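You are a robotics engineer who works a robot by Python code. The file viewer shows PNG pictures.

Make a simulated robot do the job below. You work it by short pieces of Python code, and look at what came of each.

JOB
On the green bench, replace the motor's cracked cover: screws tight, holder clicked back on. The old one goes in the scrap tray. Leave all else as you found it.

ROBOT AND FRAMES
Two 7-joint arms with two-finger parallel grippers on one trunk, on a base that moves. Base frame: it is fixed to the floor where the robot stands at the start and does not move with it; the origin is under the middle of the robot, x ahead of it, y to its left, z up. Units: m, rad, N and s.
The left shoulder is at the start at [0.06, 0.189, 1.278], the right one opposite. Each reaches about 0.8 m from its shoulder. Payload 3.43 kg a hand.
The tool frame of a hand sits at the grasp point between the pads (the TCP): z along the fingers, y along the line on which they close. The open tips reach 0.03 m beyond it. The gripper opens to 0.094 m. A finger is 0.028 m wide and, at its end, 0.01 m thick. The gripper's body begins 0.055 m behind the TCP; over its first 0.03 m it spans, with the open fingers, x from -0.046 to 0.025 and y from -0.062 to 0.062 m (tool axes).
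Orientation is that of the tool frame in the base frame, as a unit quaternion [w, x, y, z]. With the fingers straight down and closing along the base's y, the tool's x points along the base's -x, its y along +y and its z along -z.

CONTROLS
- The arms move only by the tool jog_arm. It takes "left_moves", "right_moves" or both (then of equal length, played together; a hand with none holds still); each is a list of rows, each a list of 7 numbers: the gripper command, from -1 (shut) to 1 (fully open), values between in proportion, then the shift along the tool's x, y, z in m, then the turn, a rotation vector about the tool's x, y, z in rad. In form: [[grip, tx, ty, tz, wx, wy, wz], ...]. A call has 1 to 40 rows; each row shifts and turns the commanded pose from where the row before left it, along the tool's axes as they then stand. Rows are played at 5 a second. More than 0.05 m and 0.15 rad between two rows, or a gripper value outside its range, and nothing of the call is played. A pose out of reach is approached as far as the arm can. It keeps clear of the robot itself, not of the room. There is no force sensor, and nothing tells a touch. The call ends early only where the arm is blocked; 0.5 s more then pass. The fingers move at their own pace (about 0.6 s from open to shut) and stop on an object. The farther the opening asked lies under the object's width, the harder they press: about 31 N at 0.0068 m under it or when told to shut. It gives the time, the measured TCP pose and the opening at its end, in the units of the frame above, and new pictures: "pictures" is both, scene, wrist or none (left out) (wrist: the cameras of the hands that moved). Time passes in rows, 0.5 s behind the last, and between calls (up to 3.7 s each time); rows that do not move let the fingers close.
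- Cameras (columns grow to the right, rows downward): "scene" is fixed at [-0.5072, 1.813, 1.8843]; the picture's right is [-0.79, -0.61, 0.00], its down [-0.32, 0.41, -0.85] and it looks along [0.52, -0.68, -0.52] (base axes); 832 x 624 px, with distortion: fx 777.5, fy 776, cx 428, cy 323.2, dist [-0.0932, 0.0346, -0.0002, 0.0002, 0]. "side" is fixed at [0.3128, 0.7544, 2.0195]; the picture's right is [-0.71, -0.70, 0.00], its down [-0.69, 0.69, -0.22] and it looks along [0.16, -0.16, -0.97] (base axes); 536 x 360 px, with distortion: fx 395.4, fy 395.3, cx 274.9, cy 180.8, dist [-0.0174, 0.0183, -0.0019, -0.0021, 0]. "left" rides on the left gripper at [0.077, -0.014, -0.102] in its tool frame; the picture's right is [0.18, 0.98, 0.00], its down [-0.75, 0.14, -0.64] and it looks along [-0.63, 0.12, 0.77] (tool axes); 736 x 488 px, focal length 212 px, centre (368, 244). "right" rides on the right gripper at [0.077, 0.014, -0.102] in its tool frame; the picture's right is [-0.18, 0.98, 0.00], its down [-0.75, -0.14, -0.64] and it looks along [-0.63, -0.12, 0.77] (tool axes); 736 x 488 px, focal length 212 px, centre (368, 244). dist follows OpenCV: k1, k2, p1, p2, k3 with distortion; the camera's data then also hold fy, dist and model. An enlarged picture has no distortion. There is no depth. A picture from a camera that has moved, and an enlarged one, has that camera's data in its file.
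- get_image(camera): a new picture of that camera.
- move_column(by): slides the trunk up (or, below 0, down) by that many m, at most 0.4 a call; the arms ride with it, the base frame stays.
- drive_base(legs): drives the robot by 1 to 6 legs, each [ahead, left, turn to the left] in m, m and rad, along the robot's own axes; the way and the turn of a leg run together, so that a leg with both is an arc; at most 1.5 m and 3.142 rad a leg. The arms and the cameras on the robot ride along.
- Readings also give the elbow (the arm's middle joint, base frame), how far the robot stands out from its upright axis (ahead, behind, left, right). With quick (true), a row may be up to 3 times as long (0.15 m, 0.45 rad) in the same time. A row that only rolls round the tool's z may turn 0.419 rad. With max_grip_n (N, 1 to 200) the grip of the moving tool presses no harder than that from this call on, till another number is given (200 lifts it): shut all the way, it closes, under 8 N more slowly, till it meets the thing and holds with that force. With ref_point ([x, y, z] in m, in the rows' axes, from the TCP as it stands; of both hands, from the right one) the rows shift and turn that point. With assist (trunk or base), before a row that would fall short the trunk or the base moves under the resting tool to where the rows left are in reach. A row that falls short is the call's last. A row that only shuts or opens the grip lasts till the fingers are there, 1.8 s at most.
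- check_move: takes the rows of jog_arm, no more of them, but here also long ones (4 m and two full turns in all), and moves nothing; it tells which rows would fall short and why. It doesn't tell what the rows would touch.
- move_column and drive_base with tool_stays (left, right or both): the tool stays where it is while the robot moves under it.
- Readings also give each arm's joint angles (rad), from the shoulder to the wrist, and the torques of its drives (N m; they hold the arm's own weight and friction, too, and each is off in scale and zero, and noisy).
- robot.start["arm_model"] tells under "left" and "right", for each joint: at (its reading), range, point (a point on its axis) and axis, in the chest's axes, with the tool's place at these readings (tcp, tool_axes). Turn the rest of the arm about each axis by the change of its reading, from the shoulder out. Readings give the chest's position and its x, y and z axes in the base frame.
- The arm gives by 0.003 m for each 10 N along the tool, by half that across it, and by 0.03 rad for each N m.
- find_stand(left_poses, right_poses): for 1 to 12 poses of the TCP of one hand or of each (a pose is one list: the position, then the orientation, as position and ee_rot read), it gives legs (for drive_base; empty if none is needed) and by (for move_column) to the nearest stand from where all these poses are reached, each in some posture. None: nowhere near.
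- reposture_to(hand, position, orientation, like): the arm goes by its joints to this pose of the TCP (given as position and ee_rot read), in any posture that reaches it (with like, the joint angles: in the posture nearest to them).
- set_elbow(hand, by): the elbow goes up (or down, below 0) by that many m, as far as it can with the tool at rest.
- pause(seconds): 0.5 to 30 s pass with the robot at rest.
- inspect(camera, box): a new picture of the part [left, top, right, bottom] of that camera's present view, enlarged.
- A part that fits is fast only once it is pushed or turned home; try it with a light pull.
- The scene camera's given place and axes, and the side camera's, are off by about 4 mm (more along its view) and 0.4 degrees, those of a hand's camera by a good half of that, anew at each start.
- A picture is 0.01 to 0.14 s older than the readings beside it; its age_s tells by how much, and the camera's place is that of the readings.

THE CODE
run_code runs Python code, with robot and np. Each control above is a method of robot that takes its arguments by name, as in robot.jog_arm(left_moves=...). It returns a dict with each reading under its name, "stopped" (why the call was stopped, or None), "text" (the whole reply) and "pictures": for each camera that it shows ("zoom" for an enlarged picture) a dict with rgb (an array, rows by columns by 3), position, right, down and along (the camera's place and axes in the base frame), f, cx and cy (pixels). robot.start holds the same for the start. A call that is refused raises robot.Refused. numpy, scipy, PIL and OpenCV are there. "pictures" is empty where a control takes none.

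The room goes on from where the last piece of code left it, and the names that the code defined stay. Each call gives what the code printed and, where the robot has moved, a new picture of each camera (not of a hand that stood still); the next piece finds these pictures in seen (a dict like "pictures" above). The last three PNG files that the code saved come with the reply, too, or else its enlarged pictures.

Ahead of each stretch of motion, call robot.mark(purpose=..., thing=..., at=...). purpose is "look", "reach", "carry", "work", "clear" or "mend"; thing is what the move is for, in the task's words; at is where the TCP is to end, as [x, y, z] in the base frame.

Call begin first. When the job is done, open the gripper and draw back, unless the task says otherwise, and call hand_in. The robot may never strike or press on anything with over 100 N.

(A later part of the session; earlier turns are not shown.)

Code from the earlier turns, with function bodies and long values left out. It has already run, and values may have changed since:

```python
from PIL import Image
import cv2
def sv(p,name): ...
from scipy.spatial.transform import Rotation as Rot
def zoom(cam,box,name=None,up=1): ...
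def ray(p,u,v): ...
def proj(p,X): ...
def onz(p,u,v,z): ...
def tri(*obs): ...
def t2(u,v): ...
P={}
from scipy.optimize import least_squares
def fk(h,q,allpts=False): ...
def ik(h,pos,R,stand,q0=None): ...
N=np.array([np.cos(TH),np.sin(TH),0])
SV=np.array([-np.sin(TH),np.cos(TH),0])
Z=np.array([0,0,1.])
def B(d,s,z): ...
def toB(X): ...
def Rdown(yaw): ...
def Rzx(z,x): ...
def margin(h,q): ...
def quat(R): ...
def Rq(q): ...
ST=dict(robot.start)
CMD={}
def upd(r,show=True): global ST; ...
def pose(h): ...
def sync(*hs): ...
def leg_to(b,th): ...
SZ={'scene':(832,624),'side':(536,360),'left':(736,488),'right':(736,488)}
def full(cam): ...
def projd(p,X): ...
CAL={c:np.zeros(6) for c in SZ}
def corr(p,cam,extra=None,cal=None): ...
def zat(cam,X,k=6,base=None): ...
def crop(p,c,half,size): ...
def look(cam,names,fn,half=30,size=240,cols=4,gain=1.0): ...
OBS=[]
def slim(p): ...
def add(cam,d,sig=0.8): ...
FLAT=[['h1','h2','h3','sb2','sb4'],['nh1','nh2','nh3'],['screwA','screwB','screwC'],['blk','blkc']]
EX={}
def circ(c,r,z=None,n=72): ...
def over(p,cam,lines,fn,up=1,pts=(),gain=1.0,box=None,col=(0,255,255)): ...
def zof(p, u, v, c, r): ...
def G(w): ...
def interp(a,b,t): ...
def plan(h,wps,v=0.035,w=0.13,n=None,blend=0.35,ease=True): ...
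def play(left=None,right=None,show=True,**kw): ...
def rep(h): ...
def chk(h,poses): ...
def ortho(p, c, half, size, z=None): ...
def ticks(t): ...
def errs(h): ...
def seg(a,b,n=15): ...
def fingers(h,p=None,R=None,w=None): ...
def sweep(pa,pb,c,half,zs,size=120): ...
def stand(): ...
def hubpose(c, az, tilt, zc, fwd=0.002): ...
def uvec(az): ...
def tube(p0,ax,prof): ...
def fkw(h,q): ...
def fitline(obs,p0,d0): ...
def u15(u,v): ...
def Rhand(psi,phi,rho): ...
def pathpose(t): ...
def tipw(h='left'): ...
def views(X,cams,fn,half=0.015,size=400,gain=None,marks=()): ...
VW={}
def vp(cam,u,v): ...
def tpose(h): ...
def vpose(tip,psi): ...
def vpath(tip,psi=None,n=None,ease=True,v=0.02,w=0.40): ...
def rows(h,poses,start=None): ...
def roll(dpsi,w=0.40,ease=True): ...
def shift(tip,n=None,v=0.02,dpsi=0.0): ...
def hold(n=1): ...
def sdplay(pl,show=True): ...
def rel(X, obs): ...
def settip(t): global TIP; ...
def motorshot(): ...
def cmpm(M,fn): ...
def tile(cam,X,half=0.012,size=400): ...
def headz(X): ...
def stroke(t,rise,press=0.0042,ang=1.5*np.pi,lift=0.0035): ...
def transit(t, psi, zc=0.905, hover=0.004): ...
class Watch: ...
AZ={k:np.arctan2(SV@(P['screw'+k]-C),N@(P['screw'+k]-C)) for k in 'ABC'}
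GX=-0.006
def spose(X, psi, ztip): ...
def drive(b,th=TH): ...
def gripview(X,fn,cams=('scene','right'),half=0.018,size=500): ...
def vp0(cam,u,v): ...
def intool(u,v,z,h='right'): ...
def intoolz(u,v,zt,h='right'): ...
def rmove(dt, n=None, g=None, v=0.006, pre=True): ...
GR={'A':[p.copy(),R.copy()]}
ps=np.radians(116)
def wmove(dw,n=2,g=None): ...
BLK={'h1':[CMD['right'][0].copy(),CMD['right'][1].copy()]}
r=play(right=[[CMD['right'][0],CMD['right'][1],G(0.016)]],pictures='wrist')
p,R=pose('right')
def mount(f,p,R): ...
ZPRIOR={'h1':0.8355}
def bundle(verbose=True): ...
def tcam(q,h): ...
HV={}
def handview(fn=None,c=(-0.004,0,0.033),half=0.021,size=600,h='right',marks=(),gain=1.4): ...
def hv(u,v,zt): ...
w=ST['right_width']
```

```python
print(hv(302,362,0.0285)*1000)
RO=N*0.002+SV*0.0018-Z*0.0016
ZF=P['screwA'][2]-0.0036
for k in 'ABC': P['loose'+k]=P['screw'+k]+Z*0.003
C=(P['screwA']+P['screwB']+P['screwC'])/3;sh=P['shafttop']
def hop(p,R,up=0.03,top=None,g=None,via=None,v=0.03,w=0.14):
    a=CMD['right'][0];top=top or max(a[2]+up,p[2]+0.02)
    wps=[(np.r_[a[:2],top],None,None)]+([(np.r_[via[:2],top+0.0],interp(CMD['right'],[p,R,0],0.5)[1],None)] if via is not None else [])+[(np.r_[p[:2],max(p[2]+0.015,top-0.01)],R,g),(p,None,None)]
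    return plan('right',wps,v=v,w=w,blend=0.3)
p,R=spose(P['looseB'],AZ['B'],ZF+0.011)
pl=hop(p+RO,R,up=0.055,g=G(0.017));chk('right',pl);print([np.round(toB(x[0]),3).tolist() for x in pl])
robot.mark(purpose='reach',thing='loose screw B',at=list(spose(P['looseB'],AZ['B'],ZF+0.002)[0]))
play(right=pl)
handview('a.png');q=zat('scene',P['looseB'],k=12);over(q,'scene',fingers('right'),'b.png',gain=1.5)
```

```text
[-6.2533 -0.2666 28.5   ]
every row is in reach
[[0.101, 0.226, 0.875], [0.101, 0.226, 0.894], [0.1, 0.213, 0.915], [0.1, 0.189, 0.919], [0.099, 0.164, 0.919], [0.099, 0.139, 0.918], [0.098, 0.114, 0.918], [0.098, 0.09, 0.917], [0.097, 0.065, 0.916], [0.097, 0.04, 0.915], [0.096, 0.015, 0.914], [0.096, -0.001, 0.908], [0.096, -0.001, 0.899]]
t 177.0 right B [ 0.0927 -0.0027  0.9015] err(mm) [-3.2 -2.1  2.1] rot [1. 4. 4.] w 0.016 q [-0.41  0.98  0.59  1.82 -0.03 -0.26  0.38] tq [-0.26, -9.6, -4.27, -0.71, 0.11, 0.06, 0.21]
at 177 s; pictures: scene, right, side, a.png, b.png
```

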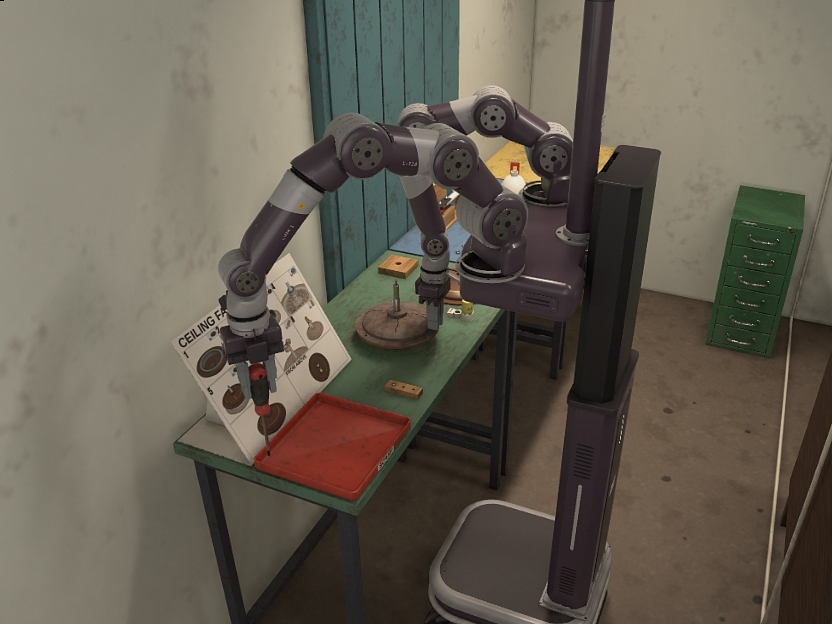

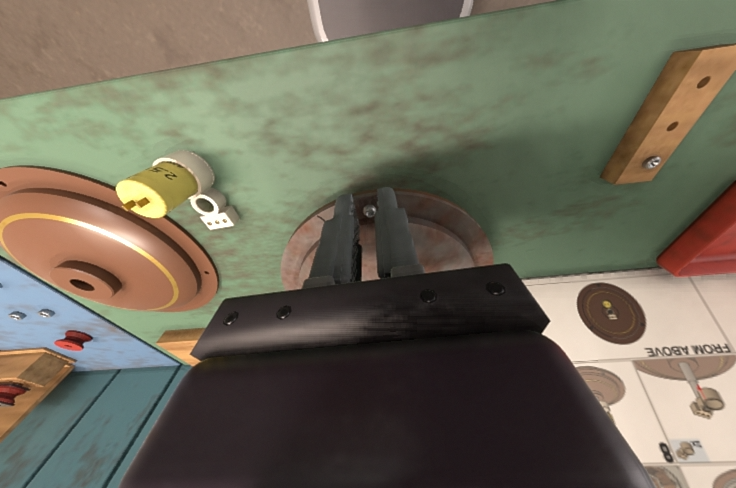

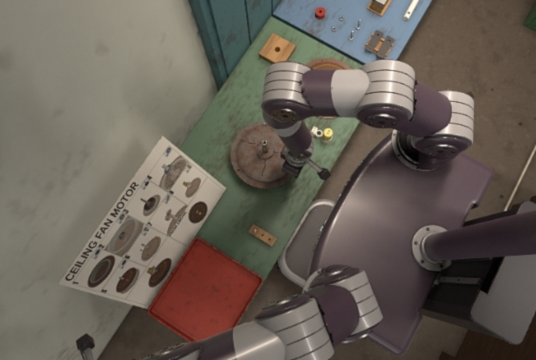

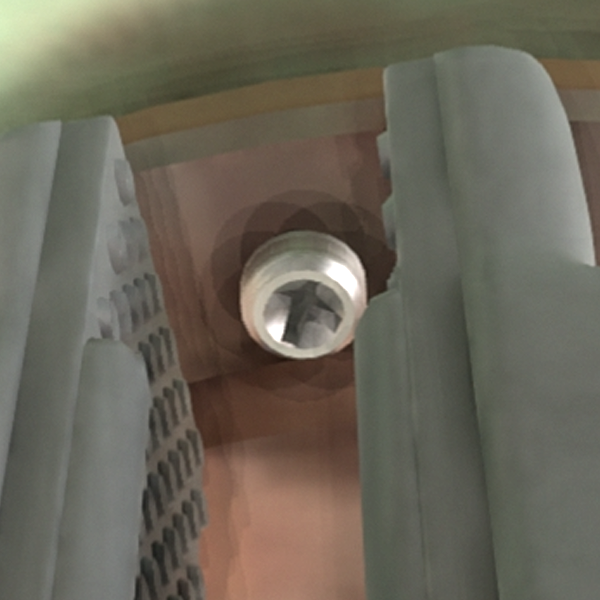

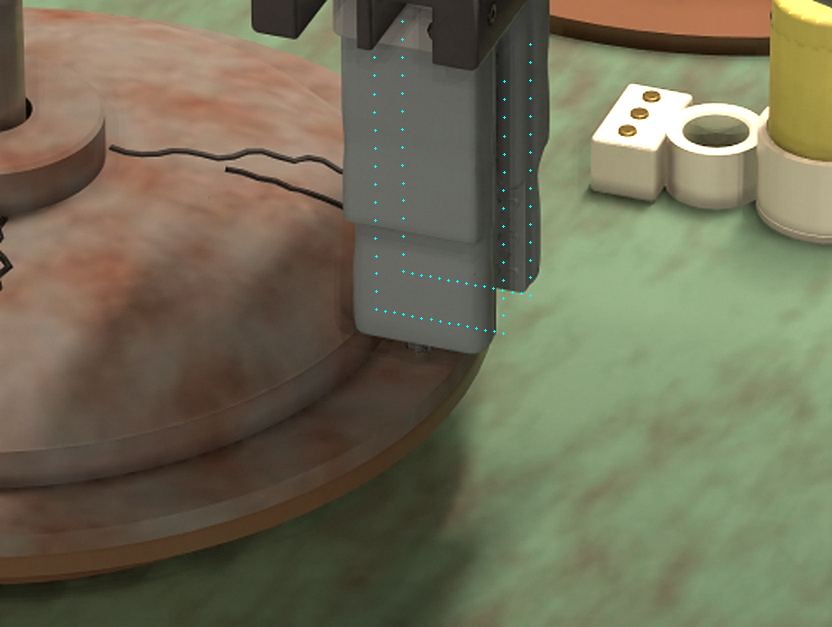

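```python
def tcpz(): return 0.5*(CMD['right'][0][2]+0.0017)+0.5*pose('right')[0][2]
def pick(u,v,ztop,zt=0.0255,gx=GX):
    e=hv(u,v,tcpz()-ztop);print('screw in tool',e*1000)
    pl=rmove(np.array([e[0]-gx,e[1],e[2]-zt]),n=3);p,R,g=pl[-1]
    play(right=pl+[[p,R,-1.0]]);return p.copy(),R.copy()
GR['B']=pick(302,314,P['looseB'][2]);im1=handview()
robot.mark(purpose='carry',thing='screw B to the screw block',at=list(spose(P['h2'],ps,P['h2'][2]+0.001)[0]))
p=CMD['right'][0]
play(right=[[p+Z*z,CMD['right'][1],-1.0] for z in (0.004,0.010,0.02)]);im2=handview()
Image.fromarray(np.hstack([im1,im2])).save('a.png')
```

```text
screw in tool [-6.2516 -0.2246 34.7489]
t 178.5 right B [ 0.094  -0.003   0.8921] err(mm) [-2.2 -2.2  2. ] rot [-1.  6.  2.] w 0.0081 q [-0.41  1.02  0.59  1.79 -0.02 -0.26  0.37] tq [0.02, -9.1, -3.42, -0.25, 0.0, 0.13, 0.18]
t 179.7 right B [ 0.0927 -0.0027  0.9128] err(mm) [-3.5 -1.9  2.7] rot [-1.  8.  4.] w 0.0081 q [-0.41  0.95  0.59  1.85 -0.02 -0.24  0.37] tq [-0.15, -9.0, -4.43, -0.97, 0.09, 0.08, 0.16]
at 180 s; pictures: scene, right, side, a.png
```

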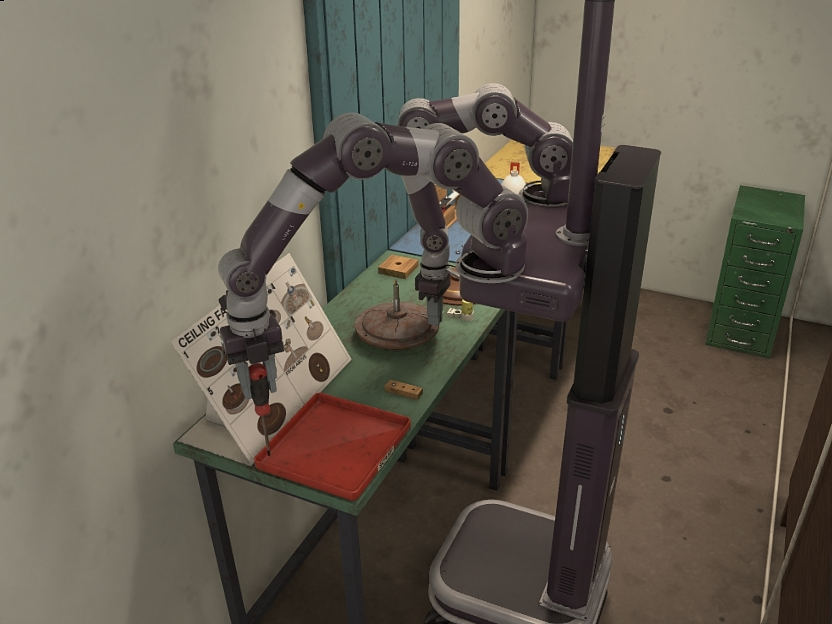

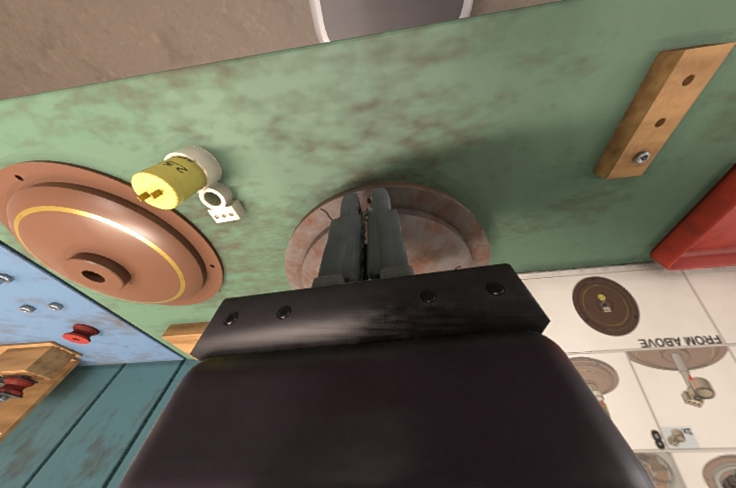

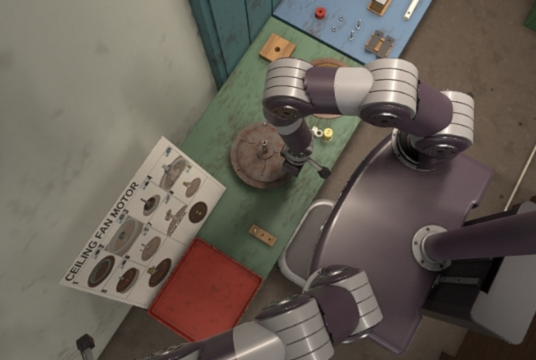

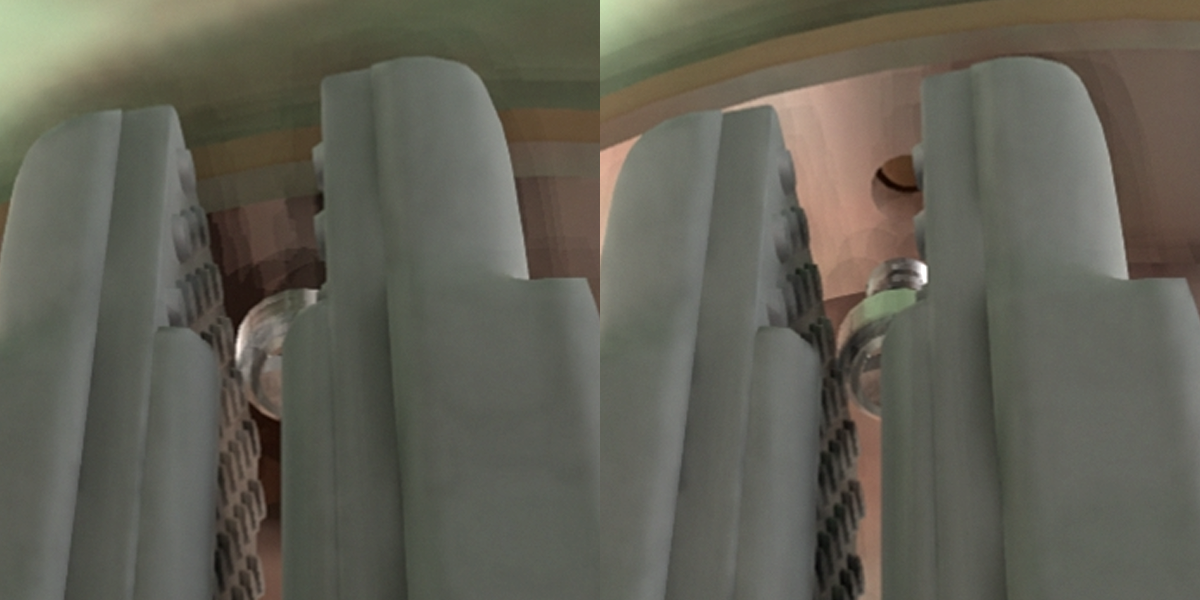

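```python
p,R=spose(P['h2'],np.pi,P['h2'][2]+0.014)
pl=hop(p+RO+N*0.0007,R,up=0.008);chk('right',pl);print([np.round(toB(x[0]),3).tolist() for x in pl])
play(right=pl)
im1=handview();im2=gripview(P['h2']+Z*0.006,None,cams=('scene',),size=600)
Image.fromarray(np.hstack([im1,im2])).save('a.png')
```

```text
every row is in reach
[[0.096, 0.003, 0.917], [0.094, 0.022, 0.917], [0.091, 0.049, 0.916], [0.088, 0.077, 0.915], [0.085, 0.104, 0.913], [0.082, 0.132, 0.912], [0.08, 0.159, 0.911], [0.077, 0.186, 0.909], [0.074, 0.213, 0.904], [0.073, 0.218, 0.887], [0.073, 0.218, 0.878]]
t 182.7 right B [0.0713 0.2164 0.8814] err(mm) [-2.1 -2.1  3.4] rot [-3.  6. -4.] w 0.0081 q [-0.98  1.3   0.19  1.52  0.04  0.14  0.94] tq [0.23, -11.32, -6.17, -2.31, 0.13, 0.07, 0.17]
at 183 s; pictures: scene, right, side, a.png
```

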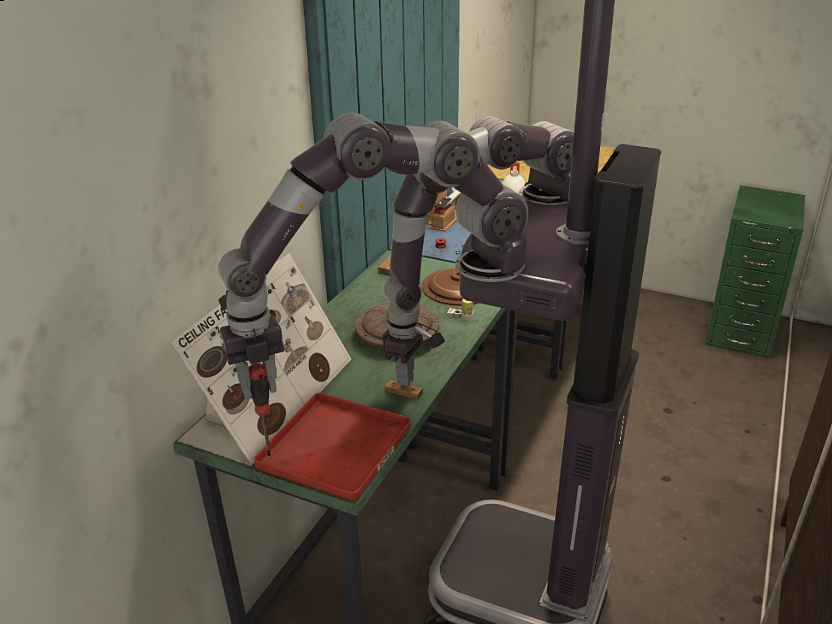

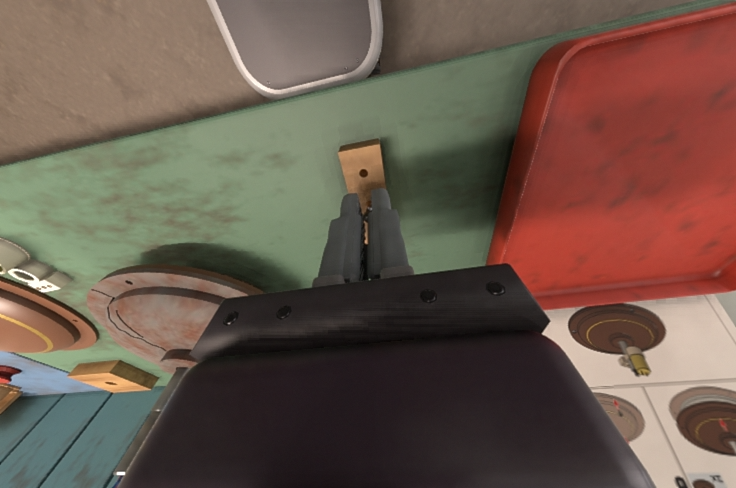

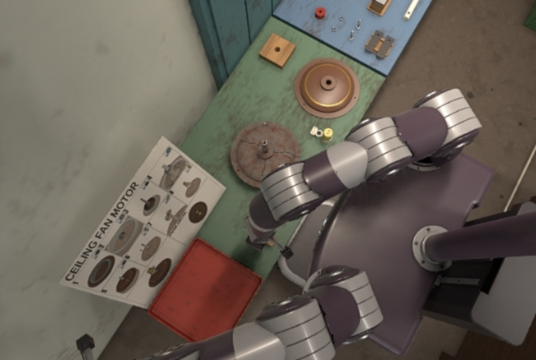

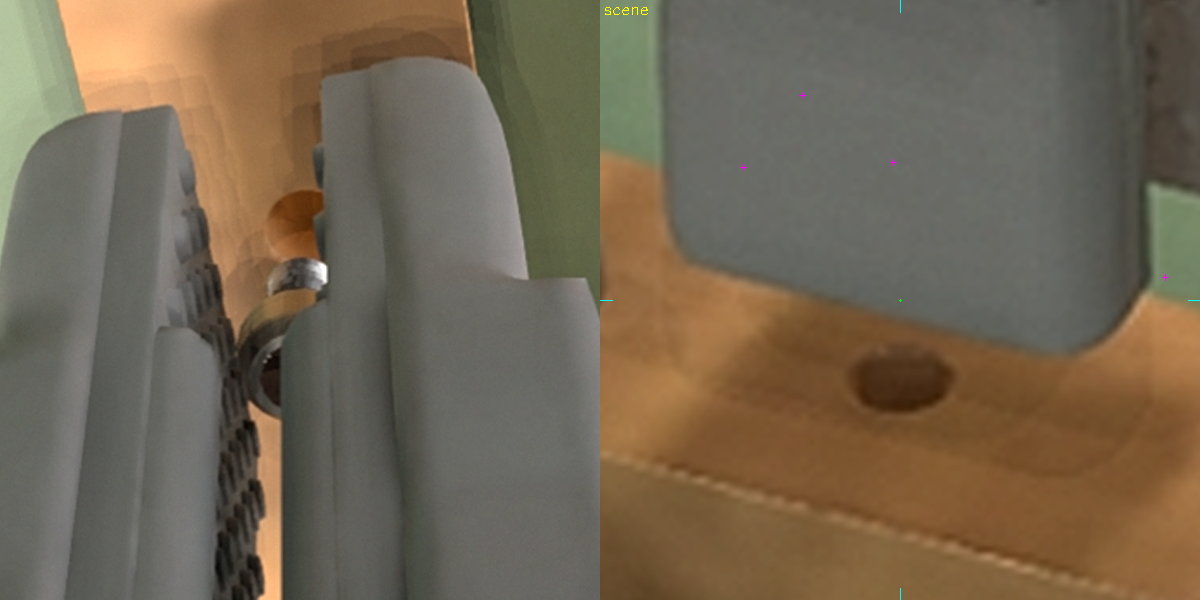

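```python
e=hv(303,285,0.0383);h=hv(307,227,tcpz()-P['h2'][2]);print(e*1000,h*1000)
play(right=rmove(h-e-np.array([0,0,0.0015]),n=2))
im1=handview();im2=gripview(P['h2']+Z*0.006,None,cams=('scene',),size=600)
Image.fromarray(np.hstack([im1,im2])).save('a.png')
```

```text
[-6.0178 -0.0843 38.3   ] [-5.1158  0.4311 44.9711]
t 183.6 right B [0.0711 0.2165 0.8756] err(mm) [-1.4 -2.5  2.8] rot [-3.  6. -4.] w 0.0081 q [-0.99  1.32  0.19  1.5   0.04  0.14  0.95] tq [-0.28, -12.3, -6.09, -1.97, 0.11, -0.03, 0.11]
at 184 s; pictures: scene, right, side, a.png
```

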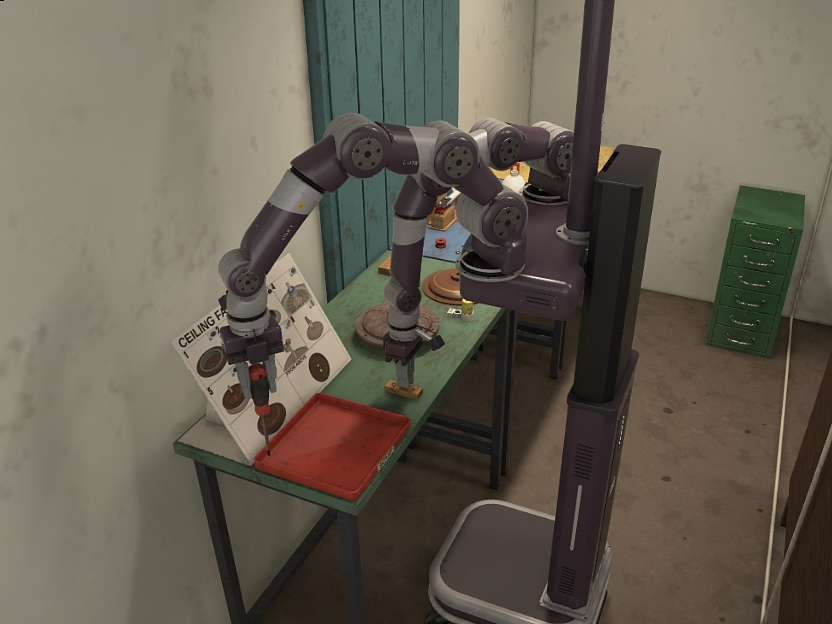

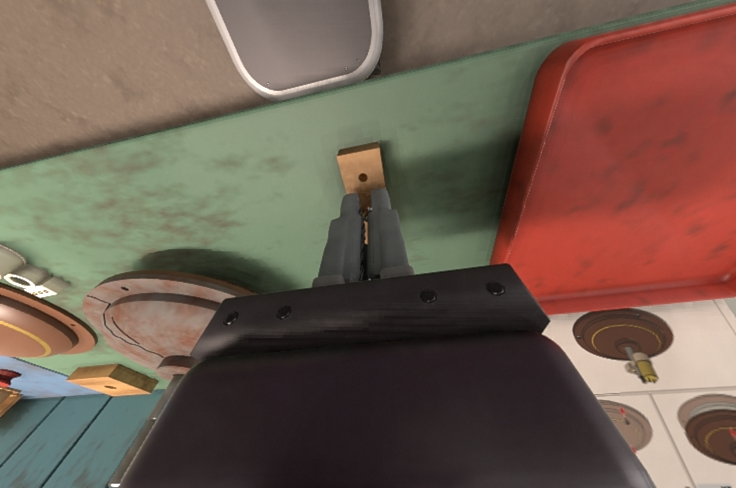

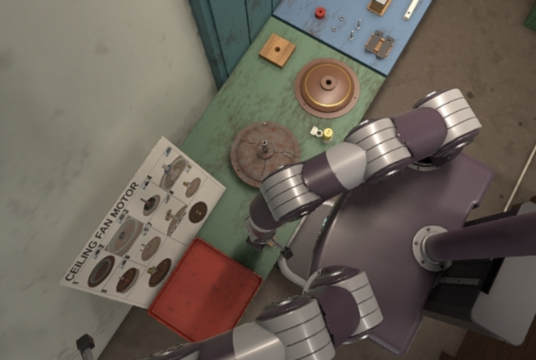

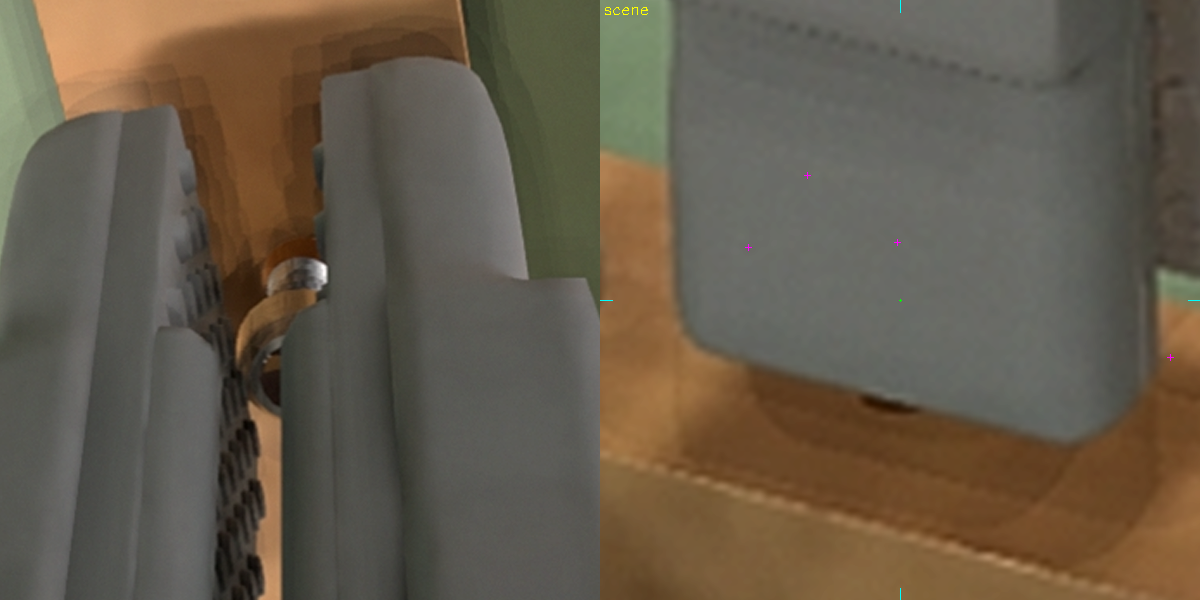

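```python
play(right=wmove(-Z*0.0082,n=3))
im1=handview();Image.fromarray(im1).save('a.png')
```

```text
t 184.4 right B [0.0699 0.2176 0.867 ] err(mm) [-2.6 -1.4  2.4] rot [-3.  6. -4.] w 0.0081 q [-0.99  1.34  0.19  1.48  0.04  0.14  0.95] tq [-0.14, -12.06, -5.58, -2.09, 0.14, 0.01, 0.13]
at 184 s; pictures: scene, right, side, a.png
```

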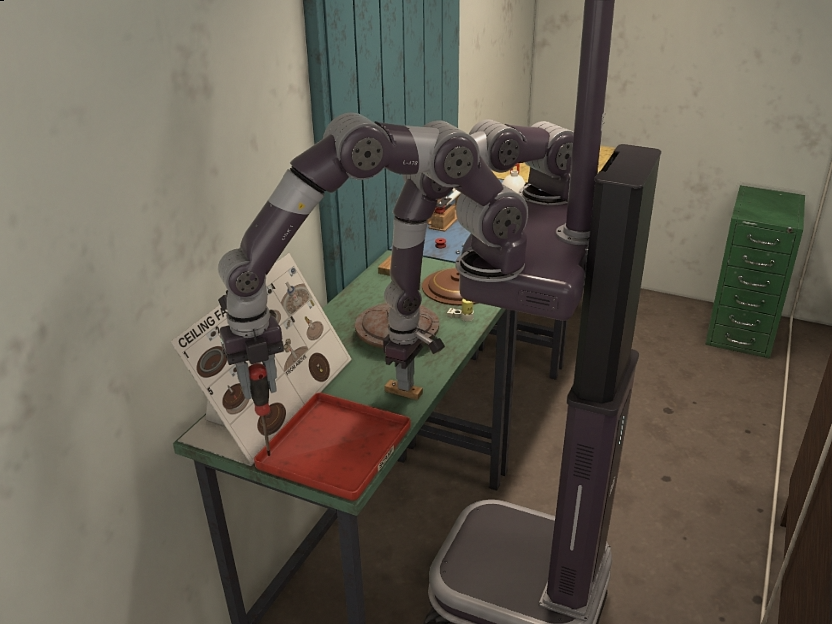

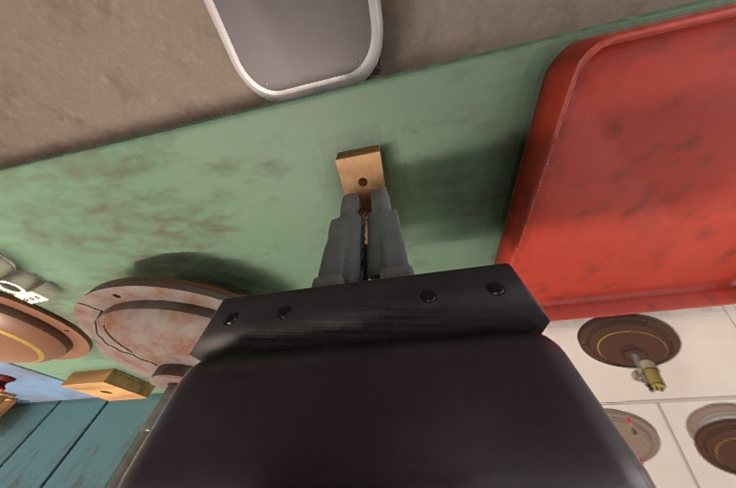

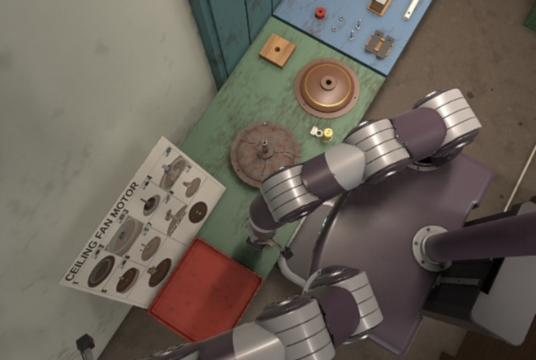

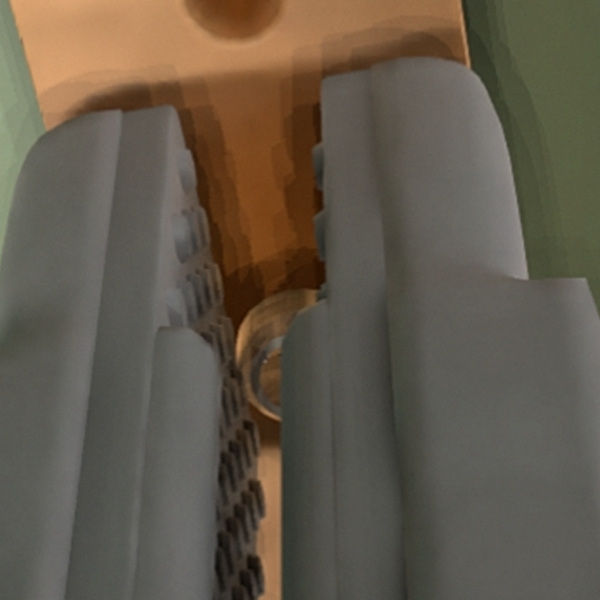

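```python
BLK['h2']=[CMD['right'][0].copy(),CMD['right'][1].copy()]
def arc(p,R,top,g=None,v=0.035,w=0.14,lift=0.02,drop=0.03,f=(0.45,0.75)):
    a=CMD['right'];b=[p,R,0]
    m1=interp(a,b,f[0]);m2=interp(a,b,f[1])
    return plan('right',[(a[0]+Z*lift,None,None),(np.r_[m1[0][:2],top],m1[1],None),(np.r_[m2[0][:2],top],m2[1],g),(p+Z*drop,R,None),(p,None,None)],v=v,w=w,blend=0.4)
def clear_shaft(pl):
    out=[]
    for p,R,g in pl:
        v=R.T@(sh-p);v2=R.T@(sh+Z*0.017-p)
        if p[2]-0.03<0.99: out.append(round(float(np.hypot(*(p-sh)[:2])),3))
    return min(out)
robot.mark(purpose='clear',thing='screw B',at=list(CMD['right'][0]+Z*0.03))
play(right=[[CMD['right'][0],CMD['right'][1],G(0.016)]]);im1=handview()
p,R=spose(P['looseC'],AZ['C'],ZF+0.011)
pl=arc(p+RO,R,1.05,f=(0.5,0.88),drop=0.06);chk('right',pl);print([np.round(toB(x[0]),3).tolist() for x in pl],clear_shaft(pl))
Image.fromarray(im1).save('a.png')
```

```text
t 185.0 right B [0.0698 0.218  0.8671] err(mm) [-2.7 -1.   2.5] rot [-3.  6. -4.] w 0.016 q [-0.99  1.34  0.19  1.48  0.04  0.14  0.95] tq [-0.2, -12.04, -5.94, -2.12, 0.07, 0.04, 0.12]
every row is in reach
[[0.073, 0.219, 0.876], [0.079, 0.208, 0.894], [0.091, 0.189, 0.917], [0.102, 0.171, 0.938], [0.113, 0.152, 0.958], [0.125, 0.134, 0.979], [0.136, 0.115, 0.999], [0.147, 0.096, 1.016], [0.158, 0.078, 1.03], [0.17, 0.059, 1.041], [0.181, 0.041, 1.048], [0.192, 0.022, 1.05], [0.204, 0.004, 1.05], [0.215, -0.015, 1.049], [0.226, -0.034, 1.043], [0.238, -0.052, 1.027], [0.246, -0.066, 0.997], [0.252, -0.076, 0.966], [0.255, -0.081, 0.934], [0.255, -0.081, 0.91], [0.255, -0.081, 0.899]] 0.085
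at 185 s; pictures: scene, right, side, a.png
```

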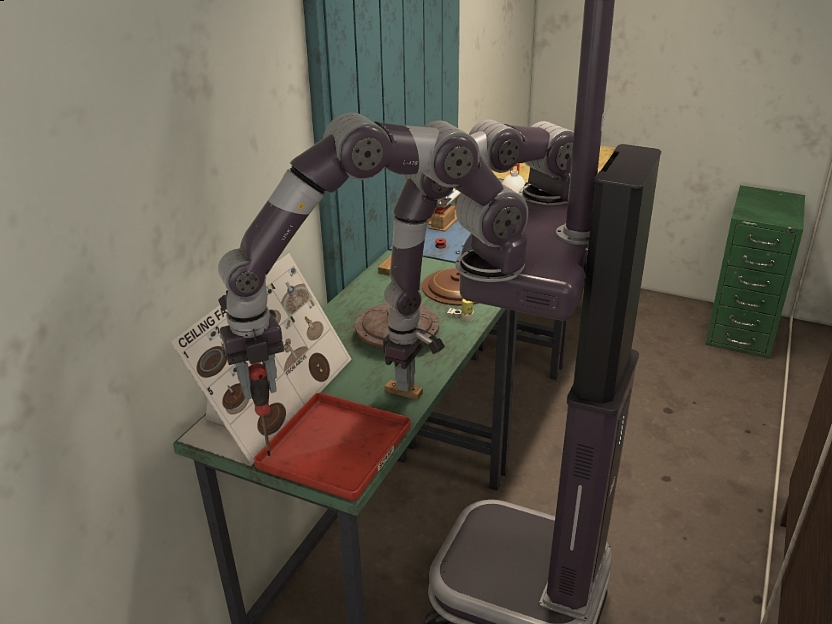

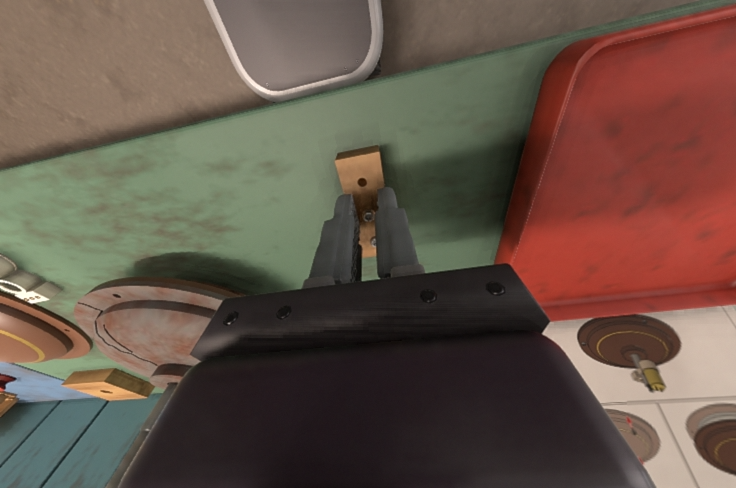

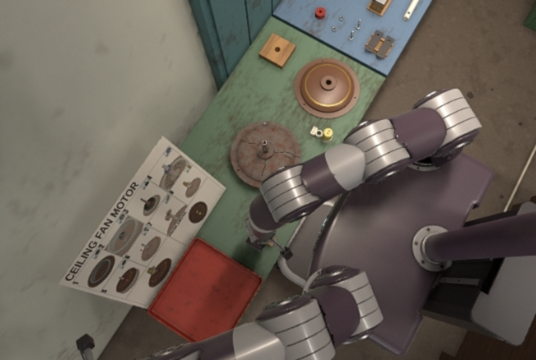

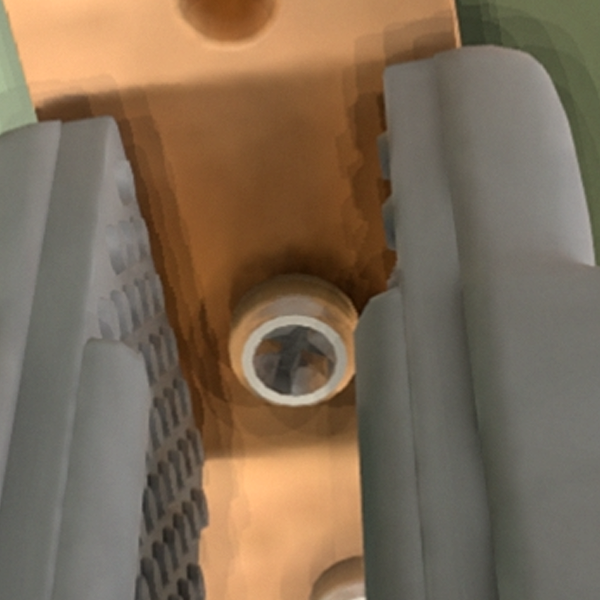

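```python
robot.mark(purpose='reach',thing='loose screw C',at=list(spose(P['looseC'],AZ['C'],ZF+0.002)[0]))
play(right=pl);handview('a.png');
```

```text
t 189.6 right B [ 0.2539 -0.081   0.902 ] err(mm) [-1.  -0.4  2.6] rot [1. 8. 4.] w 0.016 q [-0.06  1.21  0.25  1.49  0.02  0.2  -2.12] tq [-0.45, -12.13, -6.19, -2.1, 0.05, 0.01, 0.21]
at 190 s; pictures: scene, right, side, a.png
```

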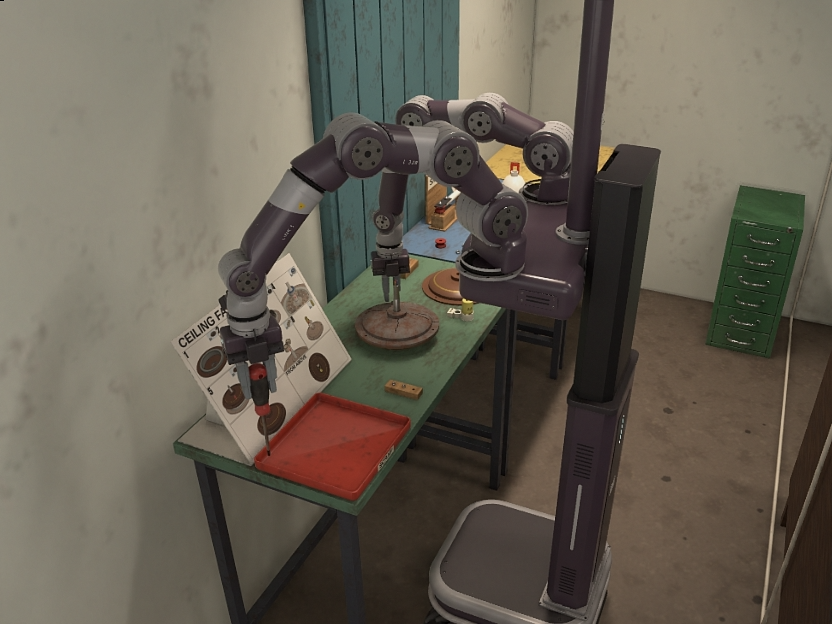

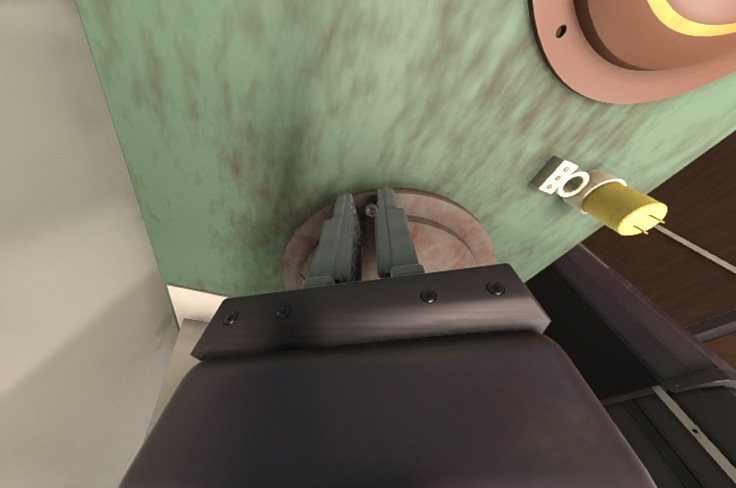

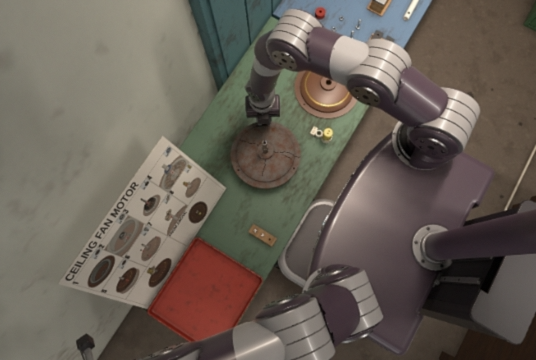

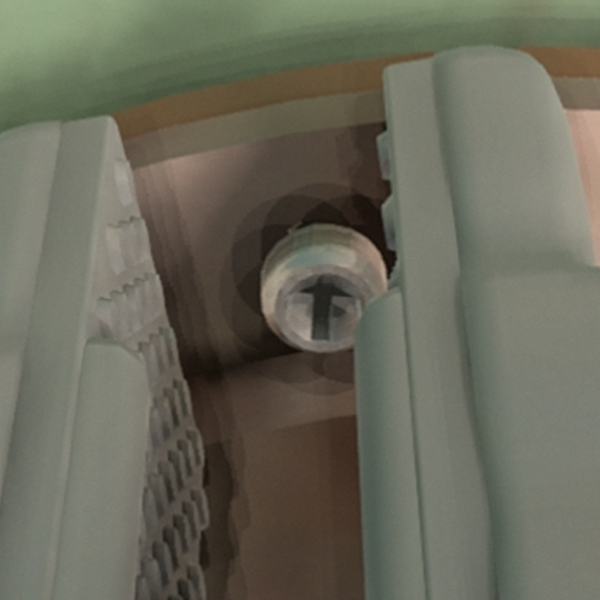

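```python
GR['C']=pick(322,308,P['looseC'][2]);im1=handview()
robot.mark(purpose='carry',thing='screw C to the screw block',at=list(spose(P['h3'],np.pi,P['h3'][2]+0.001)[0]))
p=CMD['right'][0]
play(right=[[p+Z*z,CMD['right'][1],-1.0] for z in (0.004,0.010,0.02)]);im2=handview()
Image.fromarray(np.hstack([im1,im2])).save('a.png')
```

```text
screw in tool [-6.2097  1.2346 35.0483]
t 191.1 right B [ 0.2515 -0.082   0.8911] err(mm) [-2.3 -0.9  1.3] rot [-3. 10.  2.] w 0.0078 q [-0.06  1.24  0.26  1.46  0.01  0.19 -2.1 ] tq [-0.6, -10.94, -6.06, -2.39, 0.04, 0.14, 0.2]
t 192.3 right B [ 0.2518 -0.0832  0.9116] err(mm) [-1.9 -2.1  1.8] rot [-3. 10.  2.] w 0.0078 q [-0.06  1.17  0.26  1.52  0.01  0.2  -2.11] tq [-0.27, -11.62, -6.61, -2.48, 0.1, 0.1, 0.11]
at 192 s; pictures: scene, right, side, a.png
```

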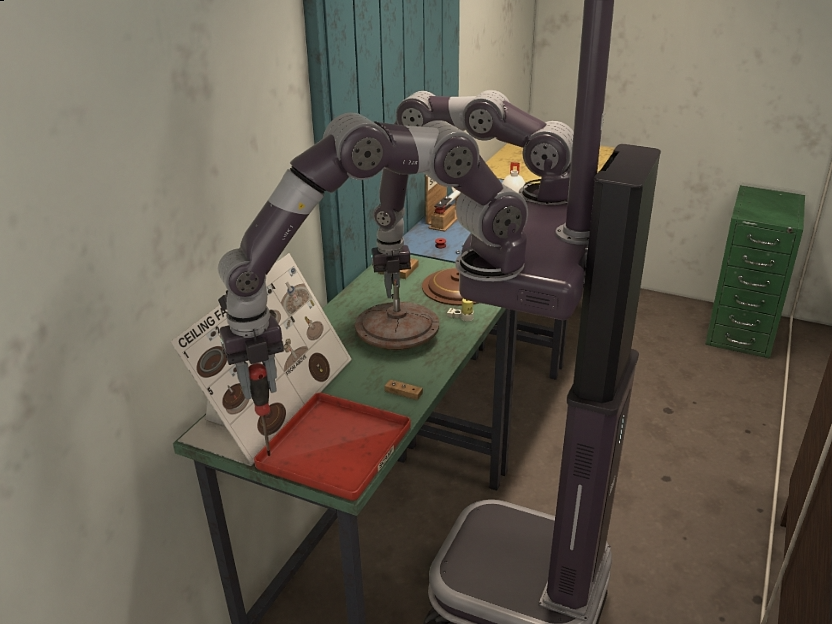

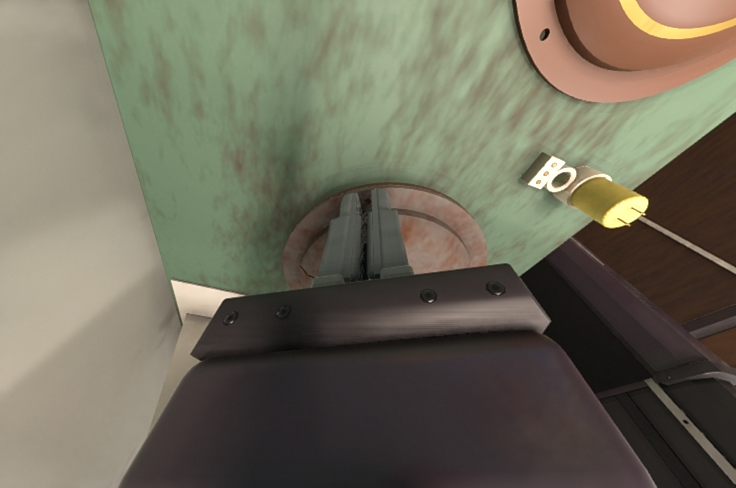

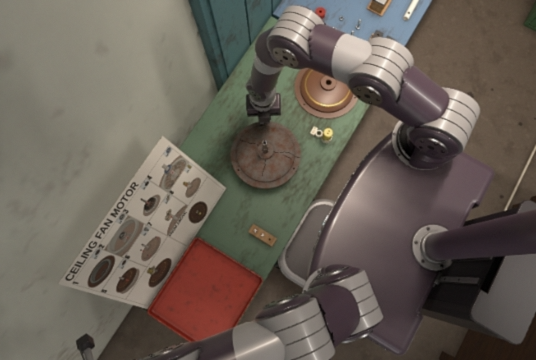

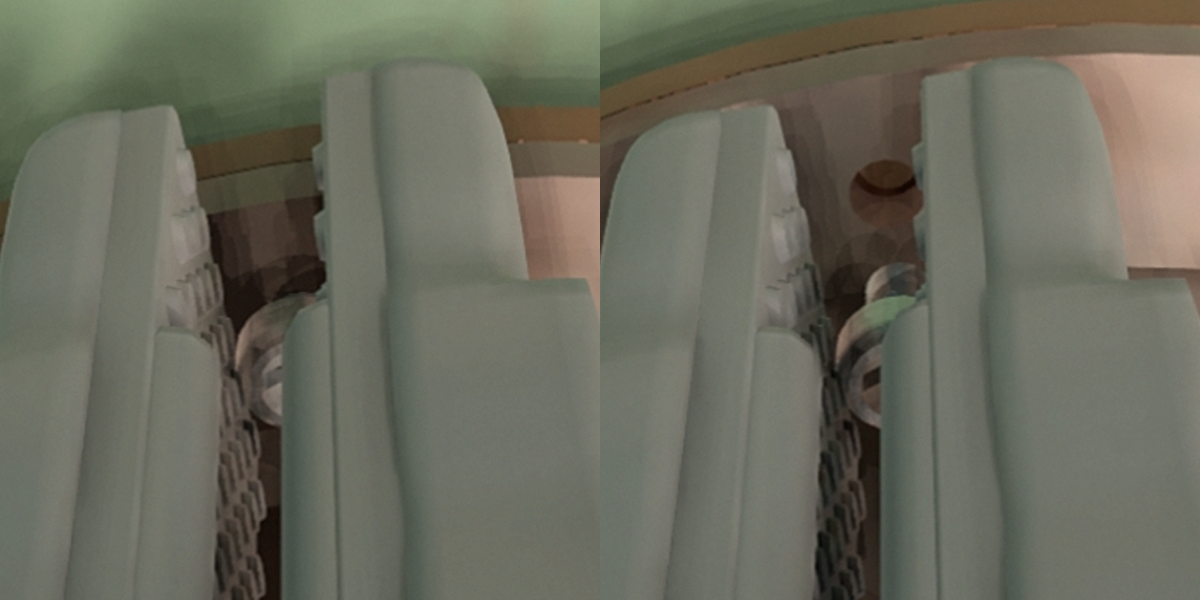

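```python
p=BLK['h2'][0]+(P['h3']-P['h2'])+Z*0.0135;R=BLK['h2'][1]
pl=arc(p,R,1.055,f=(0.1,0.45),lift=0.04,drop=0.025);chk('right',pl);print([np.round(toB(x[0]),3).tolist() for x in pl],clear_shaft(pl))
play(right=pl);handview('a.png');
```

```text
every row is in reach
[[0.254, -0.081, 0.921], [0.253, -0.08, 0.944], [0.248, -0.073, 0.976], [0.242, -0.065, 1.008], [0.233, -0.051, 1.037], [0.22, -0.033, 1.051], [0.208, -0.014, 1.055], [0.195, 0.005, 1.055], [0.182, 0.023, 1.054], [0.169, 0.042, 1.049], [0.156, 0.061, 1.039], [0.144, 0.079, 1.028], [0.131, 0.098, 1.014], [0.118, 0.116, 0.998], [0.105, 0.135, 0.98], [0.093, 0.154, 0.963], [0.08, 0.172, 0.946], [0.067, 0.191, 0.928], [0.054, 0.21, 0.908], [0.048, 0.219, 0.889], [0.048, 0.219, 0.878]] 0.082
t 197.0 right B [0.0453 0.2166 0.8788] err(mm) [-2.3 -2.4  0.7] rot [-5.  5.  0.] w 0.0078 q [-1.04  1.26  0.25  1.53  0.04  0.1   1.  ] tq [-0.07, -12.1, -6.01, -2.11, 0.07, 0.03, 0.15]
at 197 s; pictures: scene, right, side, a.png
```

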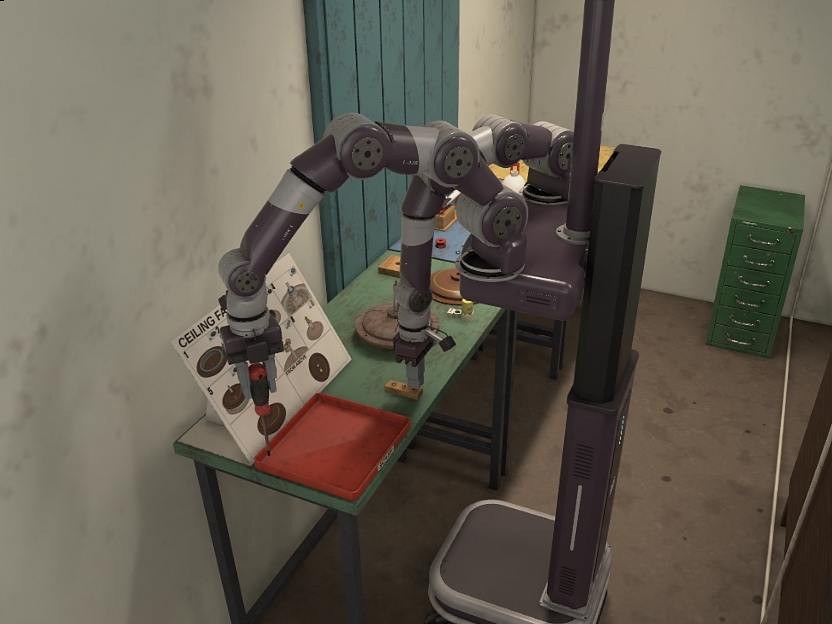

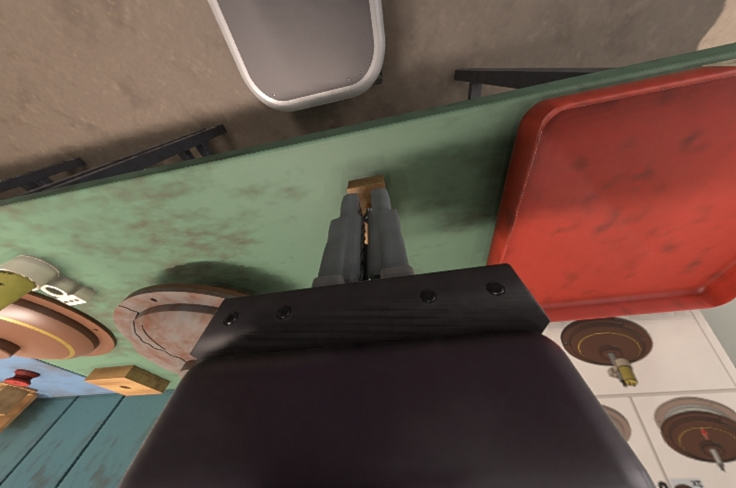

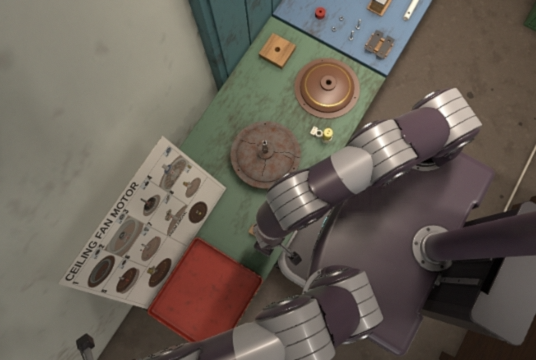

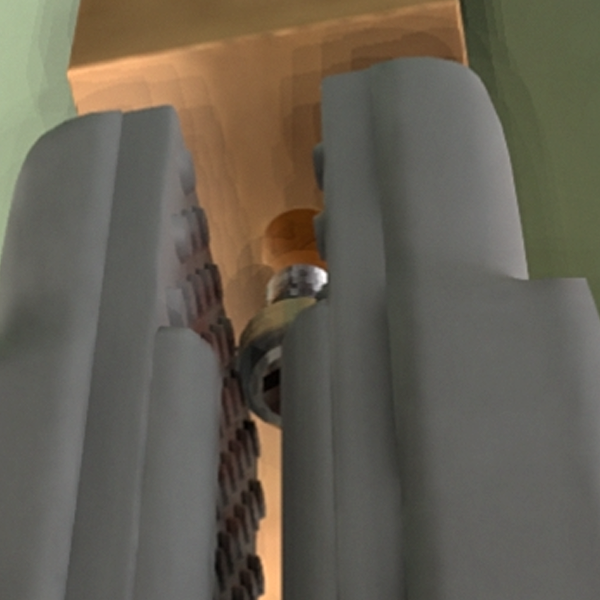

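```python
e=hv(301,291,0.038);h=hv(304,245,0.8799-P['h3'][2]);print(e*1000,h*1000)
d=h-e;p,R,g=CMD['right'];p1=p+R@np.array([d[0],d[1],0])
play(right=[[p1-Z*z,R,g] for z in (0.002,0.0045,0.0075,0.0105,0.0133)]);handview('a.png');
```

```text
[-6.3057 -0.2865 38.    ] [-6.2081 -0.001  44.3306]
t 198.4 right B [0.0457 0.2176 0.8671] err(mm) [-1.8 -1.8  2.3] rot [-5.  5.  0.] w 0.0078 q [-1.04  1.3   0.25  1.49  0.05  0.1   1.  ] tq [0.06, -11.4, -5.92, -2.64, 0.14, 0.02, 0.12]
at 198 s; pictures: scene, right, side, a.png
```

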